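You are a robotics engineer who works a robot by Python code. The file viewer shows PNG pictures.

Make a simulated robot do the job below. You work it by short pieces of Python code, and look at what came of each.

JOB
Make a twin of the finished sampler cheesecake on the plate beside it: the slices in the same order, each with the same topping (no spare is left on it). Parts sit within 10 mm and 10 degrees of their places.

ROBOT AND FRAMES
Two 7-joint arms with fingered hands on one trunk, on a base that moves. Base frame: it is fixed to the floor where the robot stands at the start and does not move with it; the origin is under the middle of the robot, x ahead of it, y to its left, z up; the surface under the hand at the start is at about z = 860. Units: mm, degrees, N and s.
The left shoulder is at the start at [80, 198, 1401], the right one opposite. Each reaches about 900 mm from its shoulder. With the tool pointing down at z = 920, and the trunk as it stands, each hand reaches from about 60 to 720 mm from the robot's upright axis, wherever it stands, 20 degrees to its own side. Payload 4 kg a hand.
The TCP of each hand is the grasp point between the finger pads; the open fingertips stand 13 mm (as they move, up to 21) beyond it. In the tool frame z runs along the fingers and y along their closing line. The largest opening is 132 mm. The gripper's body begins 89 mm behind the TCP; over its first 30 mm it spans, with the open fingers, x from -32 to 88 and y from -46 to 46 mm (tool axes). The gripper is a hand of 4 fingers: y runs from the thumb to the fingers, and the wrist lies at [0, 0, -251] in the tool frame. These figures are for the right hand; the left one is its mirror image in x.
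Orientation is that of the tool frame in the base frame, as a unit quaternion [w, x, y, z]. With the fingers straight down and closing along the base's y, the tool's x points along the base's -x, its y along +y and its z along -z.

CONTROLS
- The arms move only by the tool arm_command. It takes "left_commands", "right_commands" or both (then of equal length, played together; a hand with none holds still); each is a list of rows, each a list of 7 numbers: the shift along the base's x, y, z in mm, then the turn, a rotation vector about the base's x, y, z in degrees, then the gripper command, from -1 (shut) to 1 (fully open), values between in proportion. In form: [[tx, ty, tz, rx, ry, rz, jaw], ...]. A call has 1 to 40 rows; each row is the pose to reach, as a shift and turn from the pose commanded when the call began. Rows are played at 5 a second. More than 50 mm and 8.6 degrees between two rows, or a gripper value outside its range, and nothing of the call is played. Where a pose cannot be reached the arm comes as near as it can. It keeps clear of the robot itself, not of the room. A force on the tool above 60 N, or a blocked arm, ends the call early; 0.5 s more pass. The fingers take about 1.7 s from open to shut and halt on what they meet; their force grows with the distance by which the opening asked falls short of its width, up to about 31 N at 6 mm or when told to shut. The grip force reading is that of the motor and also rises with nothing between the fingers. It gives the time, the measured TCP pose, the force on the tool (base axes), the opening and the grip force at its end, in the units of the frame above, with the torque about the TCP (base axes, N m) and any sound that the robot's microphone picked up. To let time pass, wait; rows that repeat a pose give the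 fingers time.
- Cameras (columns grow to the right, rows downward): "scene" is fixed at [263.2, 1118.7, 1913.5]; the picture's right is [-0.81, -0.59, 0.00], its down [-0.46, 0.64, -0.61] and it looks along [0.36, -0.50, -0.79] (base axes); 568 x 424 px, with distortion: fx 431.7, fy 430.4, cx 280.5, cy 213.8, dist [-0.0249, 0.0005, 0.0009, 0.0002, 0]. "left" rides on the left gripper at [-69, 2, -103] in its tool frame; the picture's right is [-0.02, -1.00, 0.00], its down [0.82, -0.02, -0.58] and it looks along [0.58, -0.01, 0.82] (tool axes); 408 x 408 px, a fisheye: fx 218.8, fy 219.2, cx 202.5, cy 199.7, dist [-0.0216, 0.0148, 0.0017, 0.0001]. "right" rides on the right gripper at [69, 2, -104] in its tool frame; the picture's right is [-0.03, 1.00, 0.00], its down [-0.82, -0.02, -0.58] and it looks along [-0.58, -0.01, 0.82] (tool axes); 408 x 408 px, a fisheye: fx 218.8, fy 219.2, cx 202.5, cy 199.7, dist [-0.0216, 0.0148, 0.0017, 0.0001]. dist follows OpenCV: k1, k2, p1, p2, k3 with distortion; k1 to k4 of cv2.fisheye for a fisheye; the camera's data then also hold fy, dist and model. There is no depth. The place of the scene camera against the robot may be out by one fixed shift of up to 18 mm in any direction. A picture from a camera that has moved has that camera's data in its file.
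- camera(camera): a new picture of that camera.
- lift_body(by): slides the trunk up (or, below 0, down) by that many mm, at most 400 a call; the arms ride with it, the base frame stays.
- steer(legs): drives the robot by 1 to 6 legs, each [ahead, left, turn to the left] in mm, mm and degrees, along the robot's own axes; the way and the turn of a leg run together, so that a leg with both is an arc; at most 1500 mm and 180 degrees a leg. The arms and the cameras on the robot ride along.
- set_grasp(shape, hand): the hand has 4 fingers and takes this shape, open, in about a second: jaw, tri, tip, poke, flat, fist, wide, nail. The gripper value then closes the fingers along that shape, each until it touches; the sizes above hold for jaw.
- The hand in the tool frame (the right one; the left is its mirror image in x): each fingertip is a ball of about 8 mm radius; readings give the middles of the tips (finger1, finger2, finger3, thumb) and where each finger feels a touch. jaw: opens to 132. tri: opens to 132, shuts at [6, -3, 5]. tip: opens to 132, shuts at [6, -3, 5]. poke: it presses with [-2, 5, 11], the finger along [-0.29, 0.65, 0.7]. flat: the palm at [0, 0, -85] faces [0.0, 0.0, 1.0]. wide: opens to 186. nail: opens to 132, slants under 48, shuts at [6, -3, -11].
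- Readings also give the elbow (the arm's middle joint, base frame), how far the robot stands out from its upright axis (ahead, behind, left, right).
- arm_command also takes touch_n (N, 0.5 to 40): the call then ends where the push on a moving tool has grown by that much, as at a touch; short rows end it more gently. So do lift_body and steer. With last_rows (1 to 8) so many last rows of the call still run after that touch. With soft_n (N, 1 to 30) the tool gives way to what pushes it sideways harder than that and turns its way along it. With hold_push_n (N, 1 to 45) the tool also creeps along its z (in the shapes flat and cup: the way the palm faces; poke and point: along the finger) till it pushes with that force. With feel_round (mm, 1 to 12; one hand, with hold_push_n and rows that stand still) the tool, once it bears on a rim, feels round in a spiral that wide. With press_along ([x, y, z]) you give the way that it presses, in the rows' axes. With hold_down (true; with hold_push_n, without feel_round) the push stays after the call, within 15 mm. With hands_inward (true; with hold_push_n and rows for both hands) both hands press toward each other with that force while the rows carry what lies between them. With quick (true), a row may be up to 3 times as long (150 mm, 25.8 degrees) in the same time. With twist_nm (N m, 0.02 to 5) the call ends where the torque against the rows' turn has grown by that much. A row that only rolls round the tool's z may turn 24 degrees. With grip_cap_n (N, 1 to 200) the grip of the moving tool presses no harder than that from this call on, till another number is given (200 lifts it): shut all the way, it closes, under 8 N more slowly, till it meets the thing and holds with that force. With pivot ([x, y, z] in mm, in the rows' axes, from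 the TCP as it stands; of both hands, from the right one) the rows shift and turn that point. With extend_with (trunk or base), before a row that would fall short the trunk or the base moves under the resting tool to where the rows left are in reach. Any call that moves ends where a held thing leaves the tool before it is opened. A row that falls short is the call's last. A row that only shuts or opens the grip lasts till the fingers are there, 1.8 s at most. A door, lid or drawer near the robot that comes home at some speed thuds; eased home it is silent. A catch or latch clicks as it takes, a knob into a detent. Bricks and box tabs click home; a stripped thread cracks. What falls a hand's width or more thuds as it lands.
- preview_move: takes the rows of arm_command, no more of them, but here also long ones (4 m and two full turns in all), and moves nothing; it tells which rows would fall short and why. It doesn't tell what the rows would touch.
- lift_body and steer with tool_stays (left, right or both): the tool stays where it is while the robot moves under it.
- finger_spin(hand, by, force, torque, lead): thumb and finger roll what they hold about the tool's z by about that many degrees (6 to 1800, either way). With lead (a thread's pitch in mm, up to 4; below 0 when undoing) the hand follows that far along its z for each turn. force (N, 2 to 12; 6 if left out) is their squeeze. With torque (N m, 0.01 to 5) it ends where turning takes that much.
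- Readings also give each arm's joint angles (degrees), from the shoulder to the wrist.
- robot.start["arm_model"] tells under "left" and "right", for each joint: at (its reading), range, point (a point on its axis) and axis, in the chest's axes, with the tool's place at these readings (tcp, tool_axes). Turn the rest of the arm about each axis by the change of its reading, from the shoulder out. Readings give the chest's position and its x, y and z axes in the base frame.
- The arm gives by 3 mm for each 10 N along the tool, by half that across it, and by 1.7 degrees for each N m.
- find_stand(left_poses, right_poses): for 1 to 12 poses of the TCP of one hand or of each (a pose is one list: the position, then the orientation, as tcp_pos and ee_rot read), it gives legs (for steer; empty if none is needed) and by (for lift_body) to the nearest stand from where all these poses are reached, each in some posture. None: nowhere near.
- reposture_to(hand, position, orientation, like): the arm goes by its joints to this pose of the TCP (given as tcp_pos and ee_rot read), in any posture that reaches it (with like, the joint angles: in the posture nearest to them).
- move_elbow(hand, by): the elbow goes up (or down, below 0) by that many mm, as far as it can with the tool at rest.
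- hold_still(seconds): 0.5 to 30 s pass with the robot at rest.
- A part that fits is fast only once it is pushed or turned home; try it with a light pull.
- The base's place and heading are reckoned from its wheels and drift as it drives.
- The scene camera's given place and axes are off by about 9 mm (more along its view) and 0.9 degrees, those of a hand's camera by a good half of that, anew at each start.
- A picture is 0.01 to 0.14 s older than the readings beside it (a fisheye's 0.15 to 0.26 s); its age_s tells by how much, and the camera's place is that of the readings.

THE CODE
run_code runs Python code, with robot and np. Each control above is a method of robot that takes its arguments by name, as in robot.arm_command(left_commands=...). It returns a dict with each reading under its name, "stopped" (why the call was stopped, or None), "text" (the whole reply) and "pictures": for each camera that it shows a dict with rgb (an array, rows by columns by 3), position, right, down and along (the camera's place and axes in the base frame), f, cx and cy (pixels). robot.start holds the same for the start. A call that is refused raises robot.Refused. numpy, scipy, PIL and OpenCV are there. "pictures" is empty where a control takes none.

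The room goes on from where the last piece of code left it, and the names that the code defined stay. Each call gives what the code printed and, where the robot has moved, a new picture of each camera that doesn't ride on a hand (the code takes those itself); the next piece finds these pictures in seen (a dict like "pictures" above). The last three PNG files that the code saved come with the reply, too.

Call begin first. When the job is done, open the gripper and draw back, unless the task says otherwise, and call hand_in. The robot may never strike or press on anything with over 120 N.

Request:
begin()

```text
The code runs in /workdir/runs/start0.
t: 0.0
left_tcp_pos: [362.9, 386.9, 986.9]
left_ee_rot: [0.0, -0.001, 1.0, 0.0]
left_ft_force: [1.0, 1.2, 0.5]
left_torque: [0.03, 0.01, 0.02]
left_opening: 132.0
left_finger_force: 0.0
left_shape: jaw
left_fingertips: [[-18.1, 73.9, 4.9], [18.6, 74.5, 4.8], [17.8, -73.2, 5.0], [-18.1, -73.8, 5.3]]
left_joint angles: [33.8, -41.4, 87.5, 61.0, 51.3, -136.3, 107.5]
left_elbow: [106.0, 215.0, 1184.7]
right_tcp_pos: [634.6, 31.0, 1106.6]
right_ee_rot: [0.0, 0.0, 1.0, -0.001]
right_ft_force: [1.2, 0.1, -1.0]
right_torque: [-0.02, -0.01, -0.01]
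right_opening: 131.7
right_finger_force: 0.0
right_shape: jaw
right_fingertips: [[17.9, 74.2, 4.7], [-18.1, 74.4, 5.3], [-17.9, -74.0, 4.4], [17.6, -73.9, 5.2]]
right_joint angles: [-22.6, 53.3, 14.4, 45.9, 61.9, -150.1, -5.6]
right_elbow: [361.3, -78.7, 1271.5]
trunk travel left (down, up): [-810.0, 30.0]
robot x, y, heading: [-1.1, 2.0, -0.4]
stands out: [685.0, 275.0, 470.0, 285.0]
chest position: [2.4, 0.7, 1400.6]
chest axes: [[1.0, 0.0, -0.0024], [0.0, 1.0, -0.0011], [0.0024, 0.0011, 1.0]]
at 0 s; pictures: scene
```

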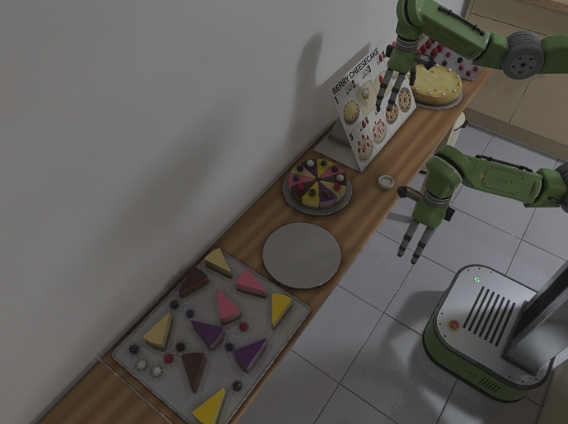

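```python
from PIL import Image
import cv2, os
print(robot.start.keys())
print(robot.start['arm_model'])
def save(p,name,scale=2,crop=None,gain=1.0):
    im=np.clip(p['rgb'].astype(float)*gain,0,255).astype(np.uint8)
    if crop: im=im[crop[1]:crop[3],crop[0]:crop[2]]
    im=cv2.resize(im,None,fx=scale,fy=scale,interpolation=cv2.INTER_CUBIC)
    Image.fromarray(im).save(name)
s=robot.camera(camera='scene')
print(s.keys(), {k:v for k,v in s['pictures']['scene'].items() if k!='rgb'})
S0=s['pictures']['scene']
save(S0,'s.png',4,(90,130,400,424),1.6)
l=robot.camera(camera='left')['pictures']['left']; r=robot.camera(camera='right')['pictures']['right']
print({k:v for k,v in l.items() if k!='rgb'})
save(l,'l.png');save(r,'r.png')
```

```text
dict_keys(['stopped', 'text', 't', 'left_tcp_pos', 'left_ee_rot', 'left_ft_force', 'left_torque', 'left_opening', 'left_finger_force', 'left_shape', 'left_fingertips', 'left_joint angles', 'left_elbow', 'right_tcp_pos', 'right_ee_rot', 'right_ft_force', 'right_torque', 'right_opening', 'right_finger_force', 'right_shape', 'right_fingertips', 'right_joint angles', 'right_elbow', 'trunk travel left (down, up)', 'robot x, y, heading', 'stands out', 'chest position', 'chest axes', 'pictures', 'arm_model'])
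{'left': {'at': [33.79, -41.42, 87.51, 61.0, 51.28, -136.29, 107.46], 'range': [[-107.0, 107.0], [-66.0, 124.0], [-26.0, 95.0], [2.0, 147.0], [-164.0, 164.0], [-164.0, 164.0], [-172.0, 172.0]], 'point': [[76.4, 195.9, 100.6], [76.6, 196.0, 0.5], [-15.4, 134.4, -125.7], [106.1, 215.6, -215.8], [192.5, 273.4, -221.3], [357.1, 383.7, -159.9], [357.4, 383.8, -229.9]], 'axis': [[-0.0024, -0.0011, 1.0], [0.5562, -0.8311, 0.0005], [0.5562, -0.8311, 0.0005], [0.5562, -0.8311, 0.0005], [-0.7937, -0.5313, -0.2962], [-0.2622, -0.8269, 0.4974], [-0.0042, -0.002, 1.0]], 'slides': [False, False, False, False, False, False, False], 'tcp': [358.2, 384.2, -411.2], 'tool_axes': [[-1.0, 0.0004, -0.0042], [0.0004, 1.0, 0.002], [0.0042, 0.002, -1.0]]}, 'right': {'at': [-22.55, 53.32, 14.42, 45.91, 61.86, -150.09, -5.58], 'range': [[-107.0, 107.0], [-66.0, 124.0], [-26.0, 95.0], [2.0, 147.0], [-164.0, 164.0], [-164.0, 164.0], [-172.0, 172.0]], 'point': [[76.4, -199.1, 100.2], [76.6, -199.0, 0.1], [201.2, -147.3, -99.9], [357.4, -82.4, -129.7], [453.4, -42.5, -123.2], [628.7, 30.3, -39.5], [629.0, 30.3, -109.5]], 'axis': [[0.0024, 0.0011, -1.0], [0.3836, -0.9235, -0.0001], [0.3836, -0.9235, -0.0001], [0.3836, -0.9235, -0.0001], [0.845, 0.3509, 0.4036], [0.8639, -0.0835, -0.4968], [0.004, 0.0011, -1.0]], 'slides': [False, False, False, False, False, False, False], 'tcp': [629.7, 30.5, -290.8], 'tool_axes': [[-1.0, -0.0002, -0.004], [-0.0002, 1.0, 0.0011], [0.004, 0.0011, -1.0]]}}
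dict_keys(['stopped', 'text', 'taken', 'pictures']) {'position': array([ 263.2, 1118.7, 1913.5]), 'right': array([-0.8084, -0.5887,  0.    ]), 'down': array([-0.4645,  0.6379, -0.6143]), 'along': array([ 0.3616, -0.4966, -0.789 ]), 'f': 431.7, 'cx': 280.5, 'cy': 213.8, 'fy': 430.4, 'dist': array([-0.0249,  0.0005,  0.0009,  0.0002,  0.    ]), 'model': 'radial', 'age_s': 0.112}
{'position': array([ 432.7,  389. , 1089.7]), 'right': array([ 2.410e-02, -9.997e-01, -6.000e-04]), 'down': array([-0.8155, -0.02  ,  0.5785]), 'along': array([-0.5783, -0.0134, -0.8157]), 'f': 218.8, 'cx': 202.5, 'cy': 199.7, 'fy': 219.2, 'dist': array([-0.0216,  0.0148,  0.0017,  0.0001]), 'model': 'fisheye', 'age_s': 0.247}
at 0 s; pictures: s.png, l.png, r.png
```

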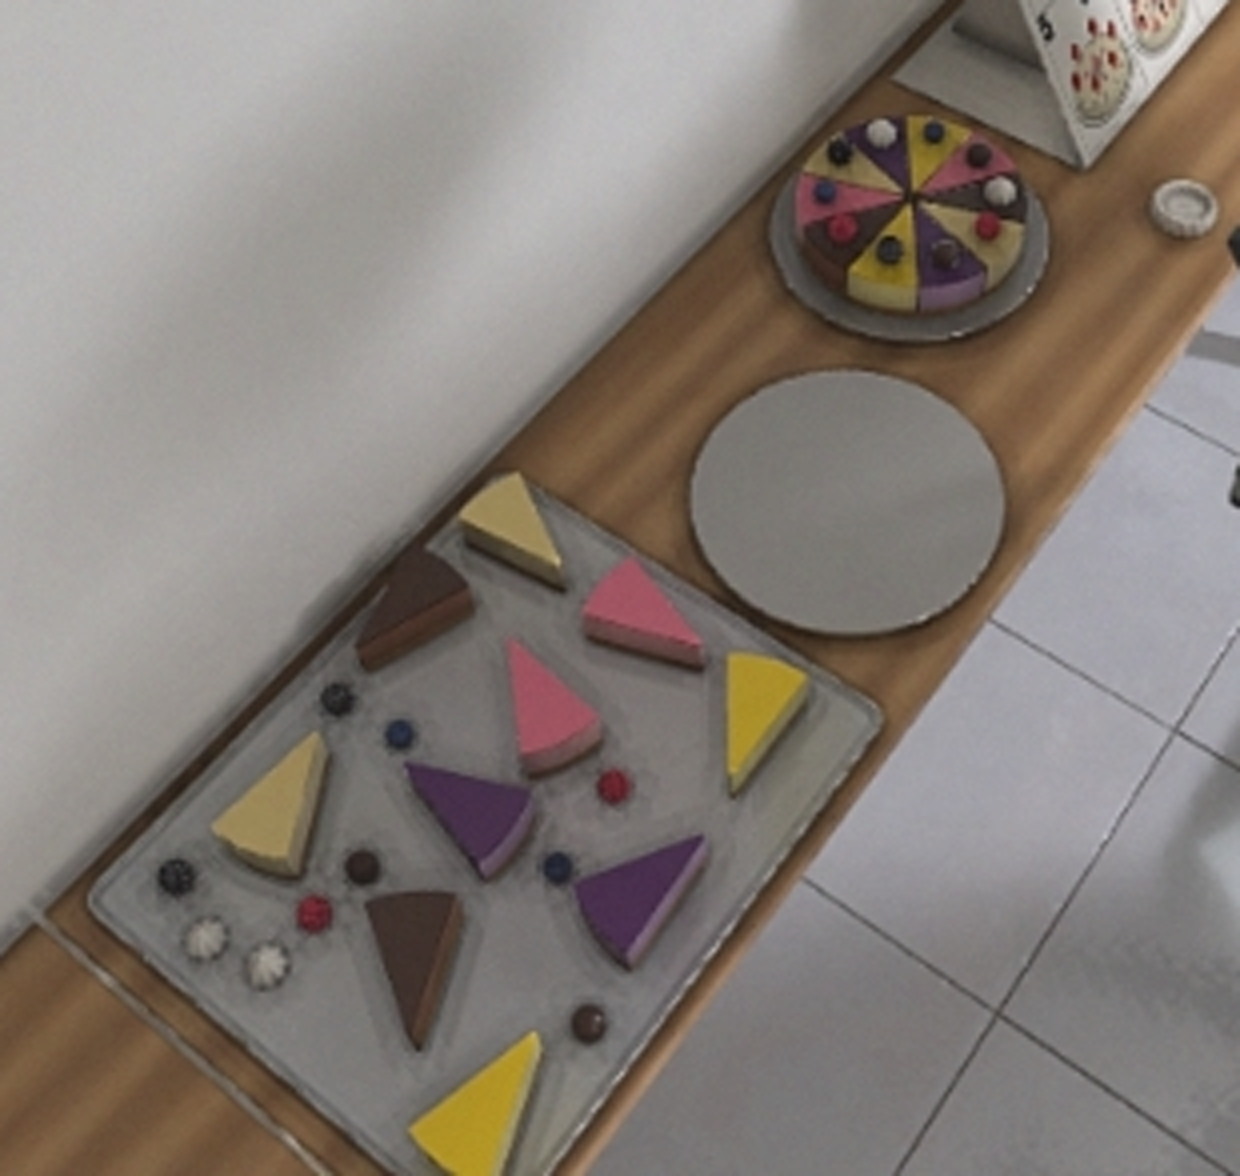

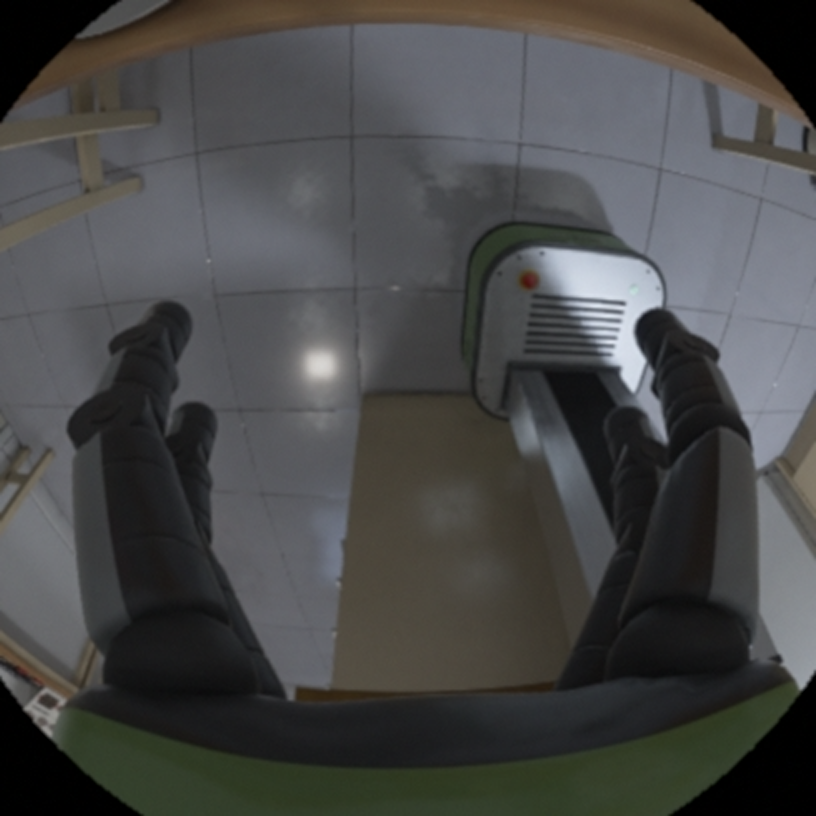

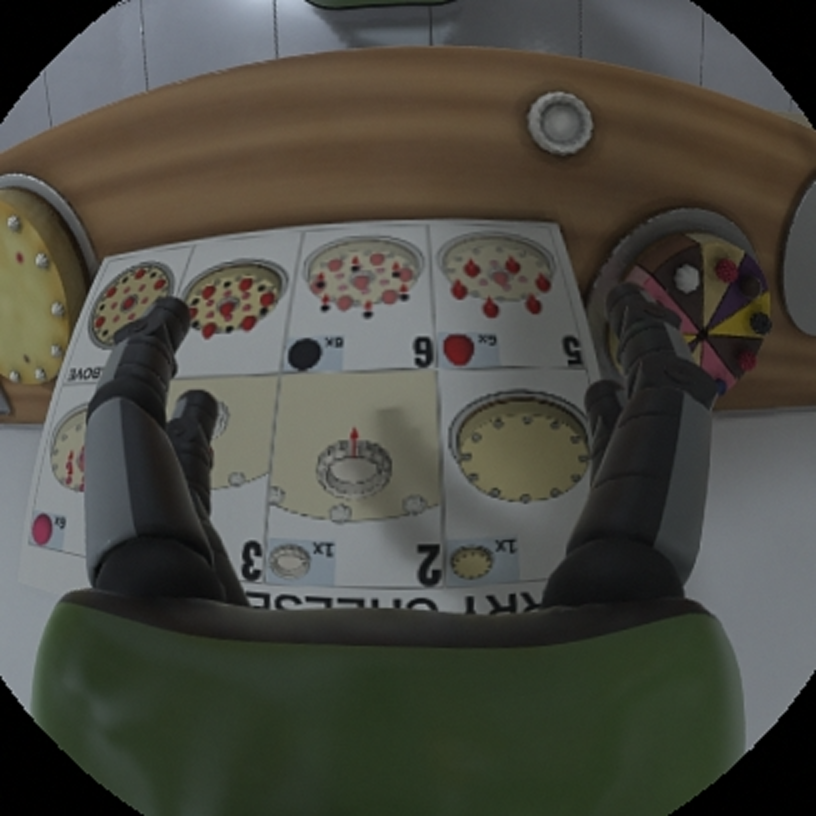

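```python
from scipy.spatial.transform import Rotation as Rot
def Kmat(p): return np.array([[p['f'],0,p['cx']],[0,p.get('fy',p['f']),p['cy']],[0,0,1.]])
def Rcam(p):
    R=np.array([p['right'],p['down'],p['along']],float)
    U,_,Vt=np.linalg.svd(R); return U@Vt
def proj(p,P):
    P=np.asarray(P,float).reshape(-1,3)
    c=(P-p['position'])@Rcam(p).T
    d=p['dist']
    if p['model']=='fisheye':
        r=np.hypot(c[:,0],c[:,1])+1e-12; th=np.arctan2(r,c[:,2])
        td=th*(1+d[0]*th**2+d[1]*th**4+d[2]*th**6+d[3]*th**8)
        x=c[:,0]/r*td;y=c[:,1]/r*td
    else:
        a=c[:,0]/c[:,2];b=c[:,1]/c[:,2];r2=a*a+b*b
        k=1+d[0]*r2+d[1]*r2*r2+d[4]*r2**3
        x=a*k+2*d[2]*a*b+d[3]*(r2+2*a*a);y=b*k+d[2]*(r2+2*b*b)+2*d[3]*a*b
    return np.c_[x*p['f']+p['cx'],y*p['fy']+p['cy']]
def ray(p,uv):
    uv=np.asarray(uv,float).reshape(-1,2)
    if p['model']=='fisheye':
        d=p['dist'];x=(uv[:,0]-p['cx'])/p['f'];y=(uv[:,1]-p['cy'])/p['fy']
        td=np.hypot(x,y)+1e-12;th=td.copy()
        for i in range(20): th=td/(1+d[0]*th**2+d[1]*th**4+d[2]*th**6+d[3]*th**8)
        c=np.c_[x/td*np.sin(th),y/td*np.sin(th),np.cos(th)]
    else:
        n=cv2.undistortPoints(uv.reshape(-1,1,2),Kmat(p),p['dist']).reshape(-1,2)
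        c=np.c_[n,np.ones(len(n))];c/=np.linalg.norm(c,axis=1)[:,None]
    return c@Rcam(p)
def hit(p,uv,z):
    r=ray(p,uv);t=(z-p['position'][2])/r[:,2]
    return p['position']+r*t[:,None]
def ortho(p,x0,x1,y0,y1,z,res=1.0):
    # picture: up = +x, left = +y
    xs=np.arange(x1,x0,-res);ys=np.arange(y1,y0,-res)
    X,Y=np.meshgrid(xs,ys,indexing='ij')
    uv=proj(p,np.c_[X.ravel(),Y.ravel(),np.full(X.size,z)]).astype(np.float32)
    return cv2.remap(np.ascontiguousarray(p['rgb']),uv[:,0].reshape(X.shape),uv[:,1].reshape(X.shape),cv2.INTER_CUBIC)
def osave(p,name,x0,x1,y0,y1,z,res=1.0,gain=1.5,grid=50,draw=None):
    im=np.clip(ortho(p,x0,x1,y0,y1,z,res)*float(gain),0,255).astype(np.uint8)
    if grid:
        for x in np.arange(np.ceil(x0/grid)*grid,x1,grid):
            v=int(round((x1-x)/res)); cv2.putText(im,'%d'%x,(2,v+4),0,0.4,(0,255,255),1)
            for y in np.arange(np.ceil(y0/grid)*grid,y1,grid):
                u=int(round((y1-y)/res)); cv2.drawMarker(im,(u,v),(0,255,255),cv2.MARKER_CROSS,5,1)
        for y in np.arange(np.ceil(y0/grid)*grid,y1,grid):
            u=int(round((y1-y)/res)); cv2.putText(im,'%d'%y,(u-12,12),0,0.4,(0,255,255),1)
    if draw is not None:
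        for pl in draw:
            pl=np.asarray(pl,float)
            pts=np.c_[(y1-pl[:,1])/res,(x1-pl[:,0])/res]
            cv2.polylines(im,[np.round(pts*16).astype(np.int32)],True,(0,255,0),1,cv2.LINE_AA,4)
    if name: Image.fromarray(im).save(name)
    return im
osave(S0,'o.png',380,950,100,1300,890,0.8)
osave(S0,'o2.png',380,950,-600,700,860,1)
```

```text
at 0 s; pictures: o.png, o2.png
```

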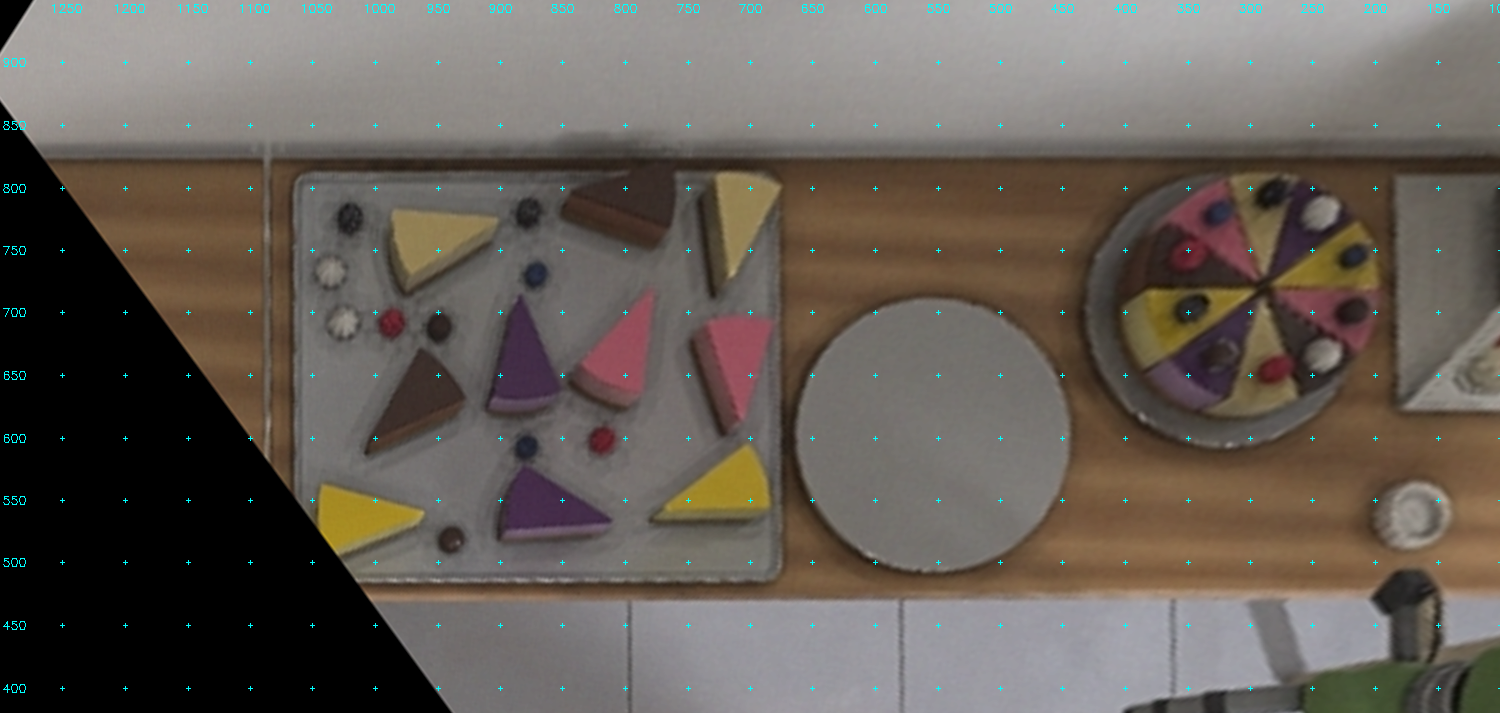

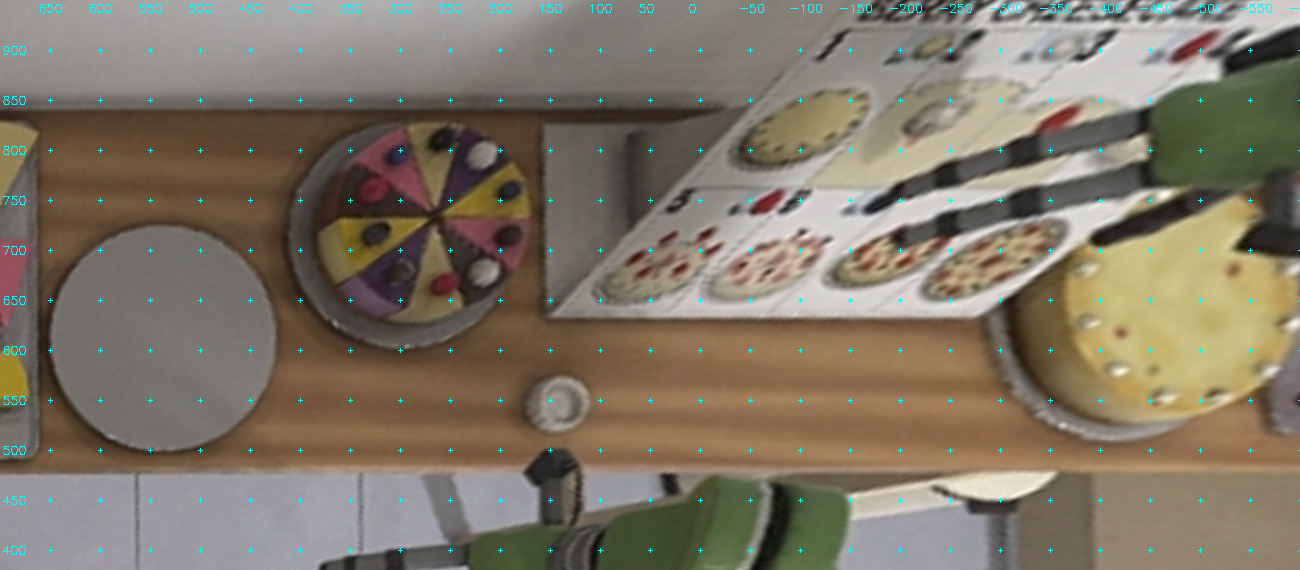

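```python
ST=dict(robot.start)
JAW={'left':1.0,'right':1.0}
LOG=[]
def q2R(q): return Rot.from_quat([q[1],q[2],q[3],q[0]]).as_matrix()
def R2q(R):
    q=Rot.from_matrix(R).as_quat(); return [q[3],q[0],q[1],q[2]]
R0=np.array([[-1,0,0],[0,1,0],[0,0,-1.]])
def Rz(a): return Rot.from_euler('z',a,degrees=True).as_matrix()
def Rdown(yaw): return Rz(yaw)@R0
def upd(r):
    global ST
    ST.update({k:v for k,v in r.items()})
    if r.get('stopped'): print('STOPPED:',r['stopped'])
    return r
def pose(h): return np.array(ST[h+'_tcp_pos'],float),q2R(ST[h+'_ee_rot'])
def yawof(R):
    M=R@R0.T; return np.degrees(np.arctan2(M[1,0],M[0,0]))
def show(h):
    p,R=pose(h)
    print(h,'p',p.round(1),'yaw %.1f'%yawof(R),'z',R[:,2].round(3),'F',ST[h+'_ft_force'],'open',ST[h+'_opening'],'gf',ST[h+'_finger_force'],'q',ST[h+'_joint angles'],'elb',ST[h+'_elbow'])
def rows_to(h,p,R=None,jaw=None,step=35,astep=7.5,rv=None):
    p0,Rc=pose(h)
    d=np.array(p,float)-p0
    if rv is None: rv=np.zeros(3) if R is None else Rot.from_matrix(R@Rc.T).as_rotvec(degrees=True)
    n=int(max(1,np.ceil(np.linalg.norm(d)/step),np.ceil(np.linalg.norm(rv)/astep)))
    j=JAW[h] if jaw is None else jaw
    return [[*map(float,d*(i+1)/n),*map(float,np.array(rv)*(i+1)/n),float(j)] for i in range(n)]
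def cmd(h,rows,**kw):
    r=upd(robot.arm_command(**{h+'_commands':rows},**kw)); JAW[h]=rows[-1][6]; return r
def move(h,p,R=None,jaw=None,step=35,astep=7.5,rv=None,**kw):
    rows=rows_to(h,p,R,jaw,step,astep,rv)
    assert len(rows)<=40,len(rows)
    return cmd(h,rows,**kw)
r=move('right',[470,-100,1150]); print(r['text'])
r=move('left',[380,300,1100]); show('left')
print(r['stands out'])
```

```text
t: 1.9
left_tcp_pos: [363.7, 386.3, 985.5]
left_ee_rot: [-0.001, -0.001, 1.0, -0.001]
left_ft_force: [-0.7, -0.1, -0.8]
left_torque: [-0.04, -0.02, 0.0]
left_opening: 132.0
left_finger_force: 0.1
left_shape: jaw
left_fingertips: [[-18.1, 73.9, 4.9], [18.6, 74.5, 4.8], [17.8, -73.2, 5.0], [-18.1, -73.8, 5.3]]
left_joint angles: [33.7, -35.7, 74.8, 67.9, 51.4, -136.4, 107.6]
left_elbow: [113.8, 217.8, 1182.3]
right_tcp_pos: [511.0, -65.3, 1140.6]
right_ee_rot: [0.0, 0.0, 1.0, -0.001]
right_ft_force: [0.3, 0.0, 0.2]
right_torque: [0.0, 0.0, -0.01]
right_opening: 131.7
right_finger_force: 0.1
right_shape: jaw
right_fingertips: [[17.9, 74.2, 4.7], [-18.1, 74.4, 5.3], [-17.9, -74.0, 4.4], [17.6, -73.9, 5.2]]
right_joint angles: [-17.1, -2.9, 87.3, 33.9, 75.2, -165.0, 2.3]
right_elbow: [234.5, -152.9, 1279.5]
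right hand out of reach, approached as far as the arm can: row 6 (row 6: joint 3, 6 at its end (1 is at the shoulder); short by 22.0 mm and 0.0 degrees)
right joints allow a turn about the tool's z of: [170.0, -170.0]
trunk travel left (down, up): [-810.0, 30.0]
robot x, y, heading: [-1.1, 2.0, -0.4]
stands out: [559.0, 275.0, 470.0, 281.0]
chest position: [3.8, 0.5, 1427.9]
chest axes: [[1.0, 0.0, -0.0025], [0.0, 1.0, -0.001], [0.0025, 0.001, 1.0]]
STOPPED: stopped in row 3 (left hand): the arm was blocked (arm near the robot's body); the commanded pose is now the measured one
left p [ 367.6  363.4 1017.6] yaw 0.1 z [-0.     0.002 -1.   ] F [0.2, 0.1, -0.1] open 132.0 gf 0.1 q [29.9, -38.9, 81.3, 70.9, 60.9, -149.0, 121.1] elb [110.2, 214.4, 1183.5]
[559.0, 275.0, 447.0, 281.0]
at 3 s; pictures: scene
```

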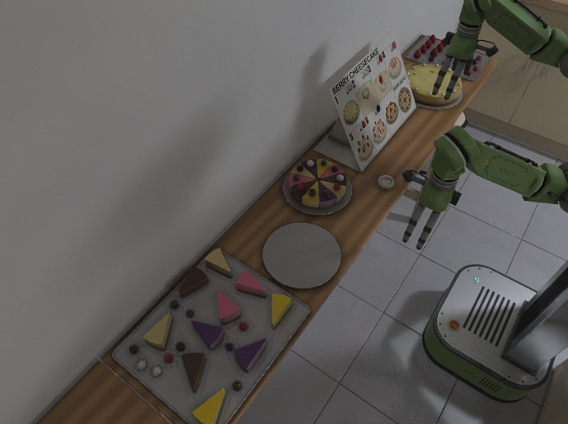

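```python
AM=robot.start['arm_model']
def fk(h,q,allpts=False):
    m=AM[h];R=np.eye(3);t=np.zeros(3);pts=[];axs=[]
    for i in range(7):
        a=np.array(m['axis'][i]);a/=np.linalg.norm(a);p=np.array(m['point'][i])
        pts.append(R@p+t);axs.append(R@a)
        Ri=Rot.from_rotvec(a*np.radians(q[i]-m['at'][i])).as_matrix()
        t=R@(p-Ri@p)+t;R=R@Ri
    P=R@np.array(m['tcp'])+t;Rt=R@np.array(m['tool_axes']).T
    return (P,Rt,np.array(pts),np.array(axs)) if allpts else (P,Rt)
def ik(h,P,R,q0,it=80):
    q=np.array(q0,float);rg=np.array(AM[h]['range']);lo=rg[:,0]+3;hi=rg[:,1]-3
    for i in range(it):
        p,Rt,pts,axs=fk(h,q,True)
        e=np.r_[P-p,200*Rot.from_matrix(R@Rt.T).as_rotvec()]
        if np.linalg.norm(e)<0.3:break
        J=np.r_[np.cross(axs,p-pts).T,200*axs.T]
        w=np.ones(7)
        for k in range(2):
            Jw=J*w
            dq=np.degrees(w*(Jw.T@np.linalg.solve(Jw@Jw.T+100*np.eye(6),e)))
            w[((q<=lo)&(dq<0))|((q>=hi)&(dq>0))]=0
        dq*=min(1,15/np.abs(dq).max()) if np.abs(dq).max()>0 else 0
        q=np.clip(q+dq,lo,hi)
    return q,np.linalg.norm(e)
for h in ['left','right']:
    p,R=fk(h,ST[h+'_joint angles']); print(np.array(ST['chest axes']).T@p+ST['chest position'],ST[h+'_tcp_pos'])
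# workspace, tool down, chest frame
for dz in [-540,-480,-420,-360,-300,-240]:
    out=[]
    for rr in range(250,700,50):
        best=1e9
        for q0 in [AM['left']['at'],[30,30,30,40,51,-136,107]]:
            q,e=ik('left',np.array([76+rr,196,dz]),Rdown(0),q0); best=min(best,e)
        out.append('%d:%s'%(rr,'ok' if best<1 else '%d'%best))
    print(dz,out)
print(ST['text'])
```

```text
[ 365.95960563  363.39068167 1018.87555161] [367.6, 363.4, 1017.6]
[ 509.01046567  -64.63729633 1142.99959786] [510.7, -64.8, 1139.6]
-540 ['250:ok', '300:ok', '350:ok', '400:ok', '450:ok', '500:ok', '550:ok', '600:18', '650:52']
-480 ['250:ok', '300:ok', '350:ok', '400:ok', '450:ok', '500:ok', '550:ok', '600:ok', '650:35']
-420 ['250:ok', '300:ok', '350:ok', '400:ok', '450:ok', '500:ok', '550:ok', '600:ok', '650:19']
-360 ['250:ok', '300:ok', '350:ok', '400:ok', '450:ok', '500:ok', '550:ok', '600:ok', '650:10']
-300 ['250:31', '300:28', '350:25', '400:12', '450:ok', '500:ok', '550:ok', '600:ok', '650:2']
-240 ['250:66', '300:61', '350:59', '400:48', '450:19', '500:ok', '550:ok', '600:ok', '650:1']
t: 3.3
left_tcp_pos: [367.6, 363.4, 1017.6]
left_ee_rot: [0.0, -0.001, 1.0, 0.001]
left_ft_force: [0.2, 0.1, -0.1]
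left_torque: [0.01, 0.01, 0.02]
left_opening: 132.0
left_finger_force: 0.1
left_shape: jaw
left_fingertips: [[-18.1, 73.9, 4.9], [18.6, 74.5, 4.8], [17.8, -73.2, 5.0], [-18.1, -73.8, 5.3]]
left_joint angles: [29.9, -38.9, 81.3, 70.9, 60.9, -149.0, 121.1]
left_elbow: [110.2, 214.4, 1183.5]
right_tcp_pos: [510.7, -64.8, 1139.6]
right_ee_rot: [0.0, 0.0, 1.0, -0.001]
right_ft_force: [0.8, -0.3, 0.2]
right_torque: [-0.02, -0.02, 0.02]
right_opening: 131.7
right_finger_force: 0.0
right_shape: jaw
right_fingertips: [[17.9, 74.2, 4.7], [-18.1, 74.4, 5.3], [-17.9, -74.0, 4.4], [17.6, -73.9, 5.2]]
right_joint angles: [-17.1, -1.9, 91.7, 28.6, 75.2, -165.0, 2.3]
right_elbow: [234.8, -151.6, 1282.2]
left joints allow a turn about the tool's z of: [300.0, -30.0]
trunk travel left (down, up): [-823.0, 17.0]
robot x, y, heading: [-1.1, 2.0, -0.4]
stands out: [559.0, 275.0, 447.0, 281.0]
chest position: [3.7, 2.8, 1413.0]
chest axes: [[1.0, 0.0, -0.0023], [0.0, 1.0, -0.0013], [0.0023, 0.0013, 1.0]]
stops so far: 1
stopped in row 3 (left hand): the arm was blocked (arm near the robot's body); the commanded pose is now the measured one
at 3 s; pictures: none, as the robot has not moved
```

```python
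r=upd(robot.steer(legs=[[0,600,0]])); print(r['robot x, y, heading'],r['stands out'])
r=upd(robot.steer(legs=[[175,0,0]])); print(r['robot x, y, heading'],r['stands out'])
show('left');show('right')
def cam(c): return robot.camera(camera=c)['pictures'][c]
l=cam('left');r_=cam('right');save(l,'l.png');save(r_,'r.png')
```

```text
[6.5, 584.2, -0.2] [558.0, 275.0, 444.0, 284.0]
[170.4, 580.6, 0.3] [560.0, 275.0, 446.0, 282.0]
left p [ 536.5  946.2 1017.1] yaw 0.2 z [-0.     0.004 -1.   ] F [-0.6, -0.1, 0.3] open 132.0 gf 0.0 q [29.9, -39.0, 81.2, 71.2, 60.8, -148.9, 121.0] elb [278.1, 797.3, 1182.6]
right p [ 682.4  518.9 1140.4] yaw 0.1 z [-0.004 -0.002 -1.   ] F [0.1, -0.2, -0.4] open 131.7 gf 0.0 q [-17.1, -2.1, 91.9, 28.5, 75.3, -165.1, 2.4] elb [407.2, 433.8, 1282.5]
at 10 s; pictures: scene, l.png, r.png
```

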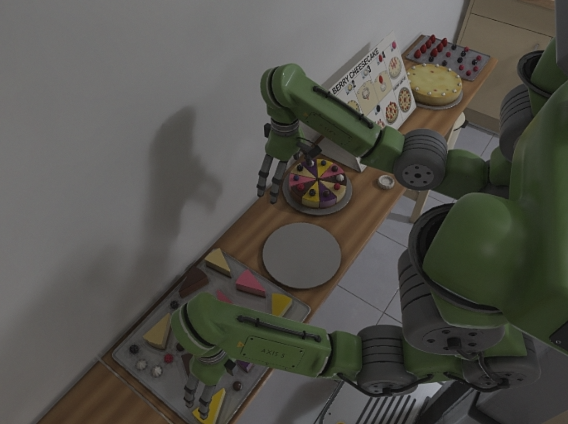

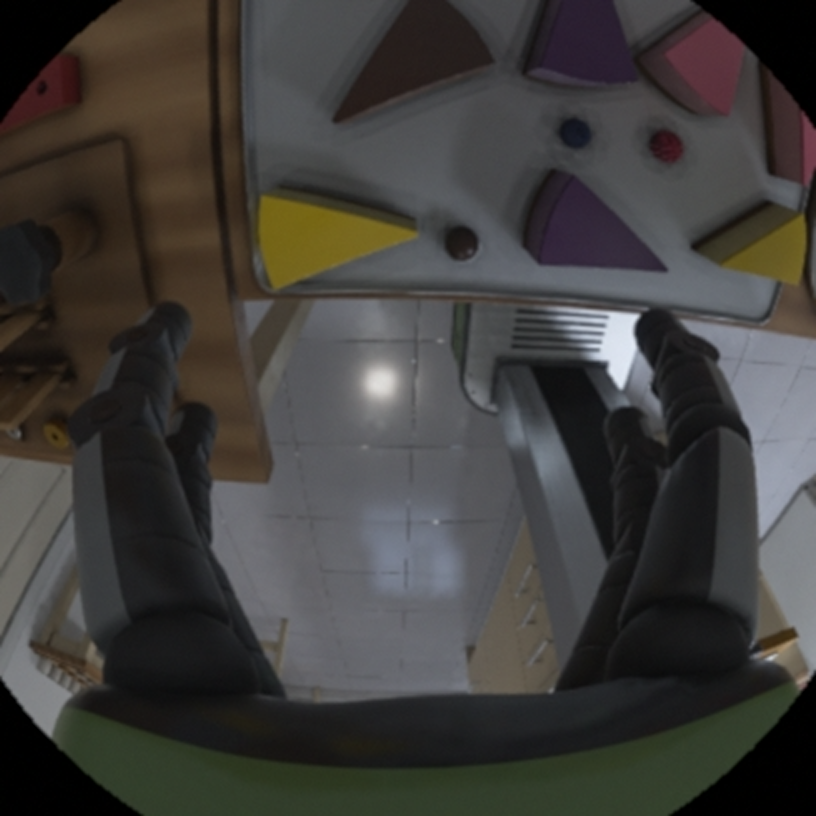

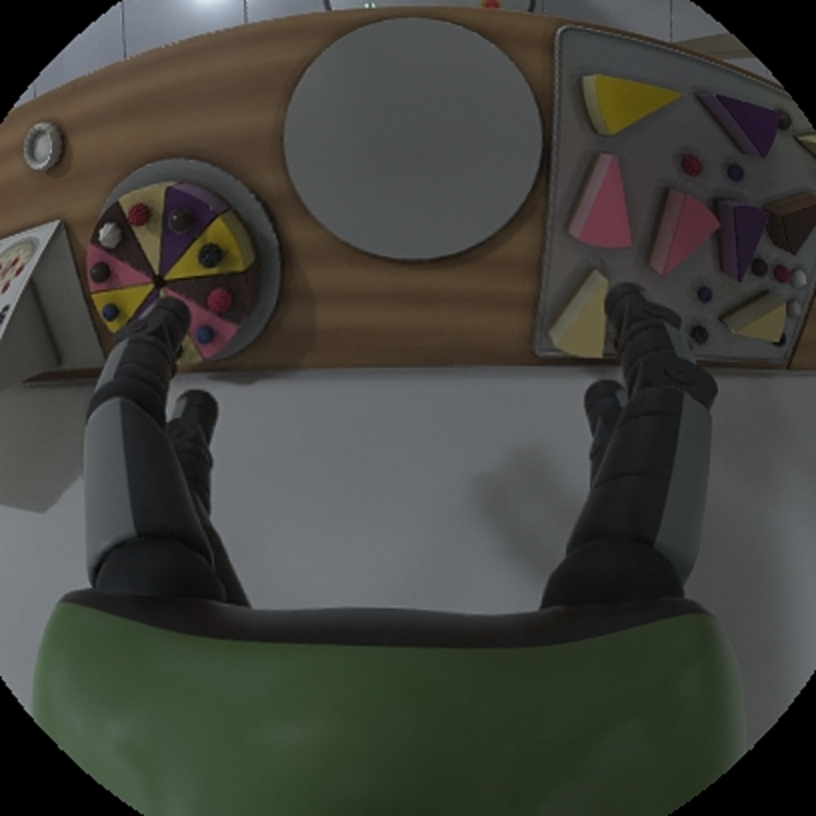

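```python
VIEWS=[]
def snap(h,tag=''):
    p=cam(h); p=dict(p); p['tcp'],p['Rt']=pose(h); p['hand']=h; p['tag']=tag; VIEWS.append(p); return p
for h,p in (('left',l),('right',r_)):
    p=dict(p); p['tcp'],p['Rt']=pose(h); p['hand']=h; p['tag']='first'; VIEWS.append(p)
move('right',[720,400,1060],Rdown(0)); show('right'); a=snap('right')
move('right',[740,300,1010],Rdown(0)); show('right'); b=snap('right')
save(a,'a.png',2,gain=1.4); save(b,'b.png',4,(70,0,340,230),gain=1.6)
osave(b,'o.png',580,850,160,430,900,0.3,1.6)
print(ST['chest position'])
```

```text
right p [ 716.9  399.2 1061.8] yaw 0.1 z [-0.002 -0.002 -1.   ] F [0.4, 0.4, 0.0] open 131.7 gf 0.0 q [-1.5, -1.1, 75.0, 37.4, 57.4, -144.6, -31.0] elb [418.6, 390.1, 1237.1]
right p [ 739.9  300.1 1008.9] yaw 0.2 z [-0.     0.008 -1.   ] F [-0.8, 0.2, 0.6] open 131.7 gf 0.0 q [10.3, 7.7, 57.8, 40.0, 49.7, -133.5, -50.9] elb [438.4, 352.4, 1215.2]
[172.9, 581.7, 1418.3]
at 13 s; pictures: scene, a.png, b.png, o.png
```

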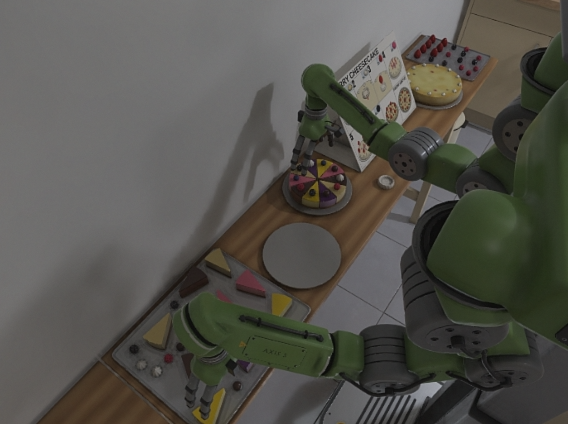

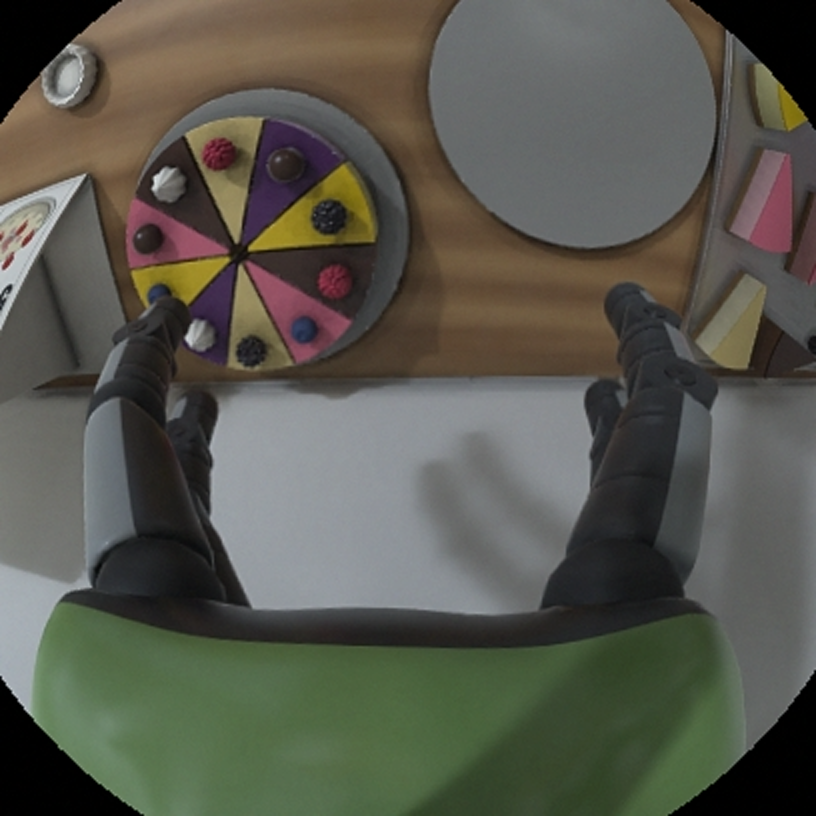

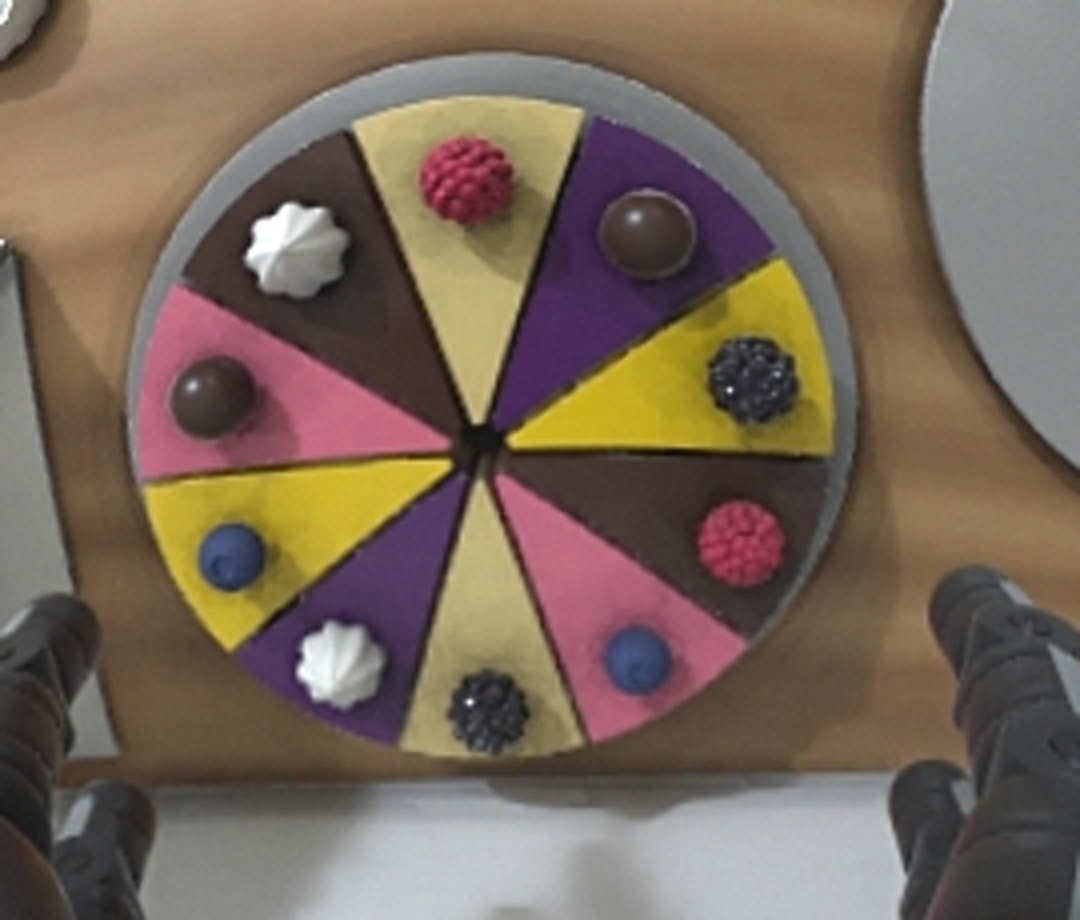

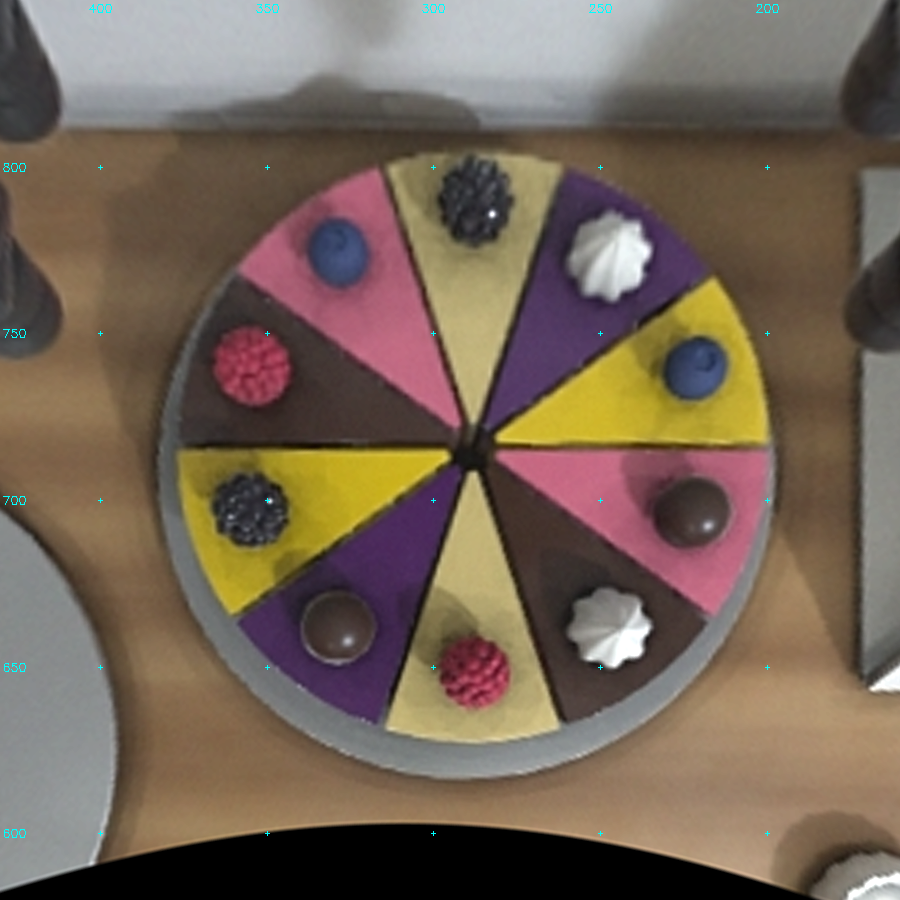

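```python
def ymove(h,p,dyaw=0,**kw):
    p0,Rc=pose(h); y=yawof(Rc)+dyaw
    rv=Rot.from_matrix(Rdown(yawof(Rc))@Rc.T).as_rotvec(degrees=True)
    rv=rv+np.array([0,0,dyaw])
    return move(h,p,rv=rv,**kw)
def pv(h,rows):
    r=robot.preview_move(**{h+'_commands':rows}); return r['text']
print(pv('right',rows_to('right',[700,340,1010],Rdown(-60))))
move('right',[700,340,1010],Rdown(-60)); show('right'); a=snap('right')
move('right',[680,400,1010],Rdown(-100)); show('right'); b=snap('right')
move('right',[660,500,1030],Rdown(0)); show('right'); c=snap('right')
move('right',[660,560,1030],Rdown(70)); show('right'); d=snap('right')
def tile(ps,name,scale=1.5,gain=1.4,cols=2):
    ims=[np.clip(cv2.resize(p['rgb'],None,fx=scale,fy=scale,interpolation=cv2.INTER_CUBIC)*gain,0,255).astype(np.uint8) for p in ps]
    while len(ims)%cols: ims.append(ims[0]*0)
    Image.fromarray(np.vstack([np.hstack(ims[i:i+cols]) for i in range(0,len(ims),cols)])).save(name)
tile([a,b,c,d],'t.png')
```

```text
every row is in reach
right fingertips at the last pose, as now bent (base frame): [[755.0, 393.0, 1005.0], [773.0, 361.0, 1006.0], [644.0, 288.0, 1006.0], [627.0, 319.0, 1006.0]]
right p [ 699.8  341.9 1010.5] yaw -60.2 z [-0.003 -0.012 -1.   ] F [0.5, 0.2, -0.4] open 131.7 gf 0.0 q [5.5, -8.1, 76.8, 35.7, 47.3, -131.6, 12.7] elb [395.0, 370.8, 1223.3]
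right p [ 680.   400.4 1011.6] yaw -100.1 z [ 0.003  0.003 -1.   ] F [0.1, -0.4, 0.2] open 131.7 gf 0.0 q [-1.5, -16.5, 87.4, 31.9, 46.3, -128.5, 57.9] elb [371.6, 389.1, 1231.4]
right p [ 659.3  500.1 1028. ] yaw 0.2 z [-0.002 -0.002 -1.   ] F [0.6, -0.5, -0.9] open 131.7 gf 0.1 q [-15.4, -14.6, 79.8, 45.2, 56.2, -143.1, -18.5] elb [373.7, 419.3, 1207.0]
right p [ 661.5  559.4 1031. ] yaw 69.9 z [-0.003  0.    -1.   ] F [-0.2, -0.1, 0.1] open 131.7 gf 0.1 q [-22.6, -5.2, 67.1, 51.8, 62.2, -150.4, -75.0] elb [389.0, 443.5, 1194.7]
at 23 s; pictures: scene, t.png
```

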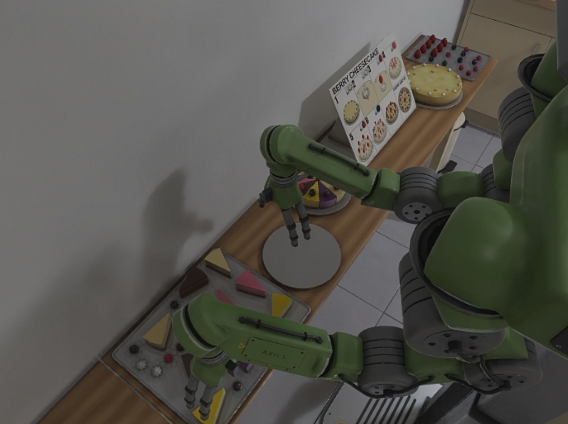

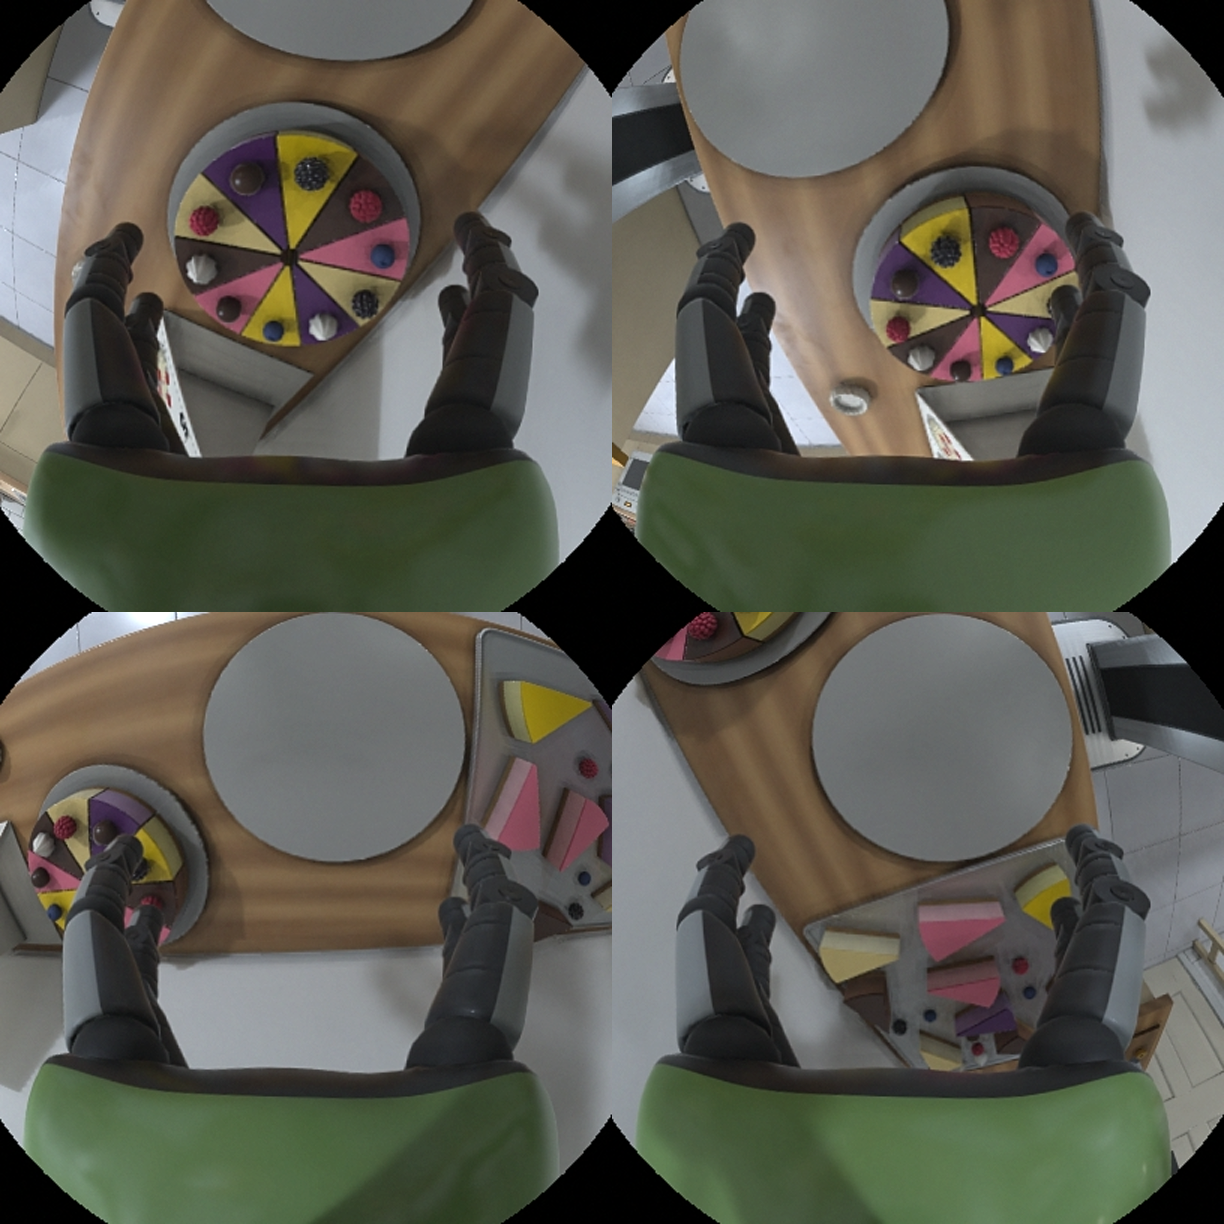

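```python
move('right',[670,300,1050],Rdown(0)); show('right')
V=[]
for p,dy in [([660,920,1030],0),([680,900,1030],-90),([730,920,1030],-90),([730,770,1030],0),([680,780,1010],-80)]:
    ymove('left',p,dy); show('left'); V.append(snap('left'))
tile(V,'t.png',cols=3,scale=1.25)
```

```text
right p [ 669.2  298.2 1051.7] yaw -0.2 z [ 0.002 -0.004 -1.   ] F [-0.3, 0.0, 0.1] open 131.7 gf 0.1 q [11.9, -14.1, 83.4, 42.4, 57.8, -145.1, -43.6] elb [377.6, 358.7, 1228.8]
left p [ 658.5  920.3 1029.9] yaw 0.2 z [-0.     0.004 -1.   ] F [-0.6, 0.1, 0.1] open 132.0 gf 0.1 q [18.7, -11.9, 76.0, 47.3, 57.5, -144.9, 128.9] elb [373.2, 826.8, 1203.2]
left p [ 680.2  898.9 1028.7] yaw -90.2 z [-0.001 -0.007 -1.   ] F [0.0, -0.4, -0.8] open 132.0 gf 0.0 q [15.4, -4.4, 64.1, 52.5, 60.1, -147.5, 44.2] elb [395.1, 819.9, 1201.7]
left p [ 729.9  920.9 1032.6] yaw 180.0 z [ 0.     0.002 -1.   ] F [0.5, -0.1, 0.5] open 132.0 gf 0.1 q [16.1, 16.2, 38.9, 58.9, 62.4, -151.0, -43.9] elb [445.4, 837.8, 1190.5]
left p [ 729.8  768.6 1029.6] yaw -179.9 z [ 0.002  0.006 -1.   ] F [0.2, -0.4, 0.4] open 132.0 gf 0.0 q [-1.6, 8.2, 48.6, 56.7, 61.2, -149.8, -27.0] elb [433.8, 773.3, 1195.3]
left p [ 680.6  781.3 1010.5] yaw 99.8 z [-0.005 -0.009 -1.   ] F [-0.1, 0.3, -0.5] open 132.0 gf 0.1 q [0.1, 1.1, 41.0, 75.5, 73.3, -162.5, -97.3] elb [390.4, 783.2, 1151.7]
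at 37 s; pictures: scene, t.png
```

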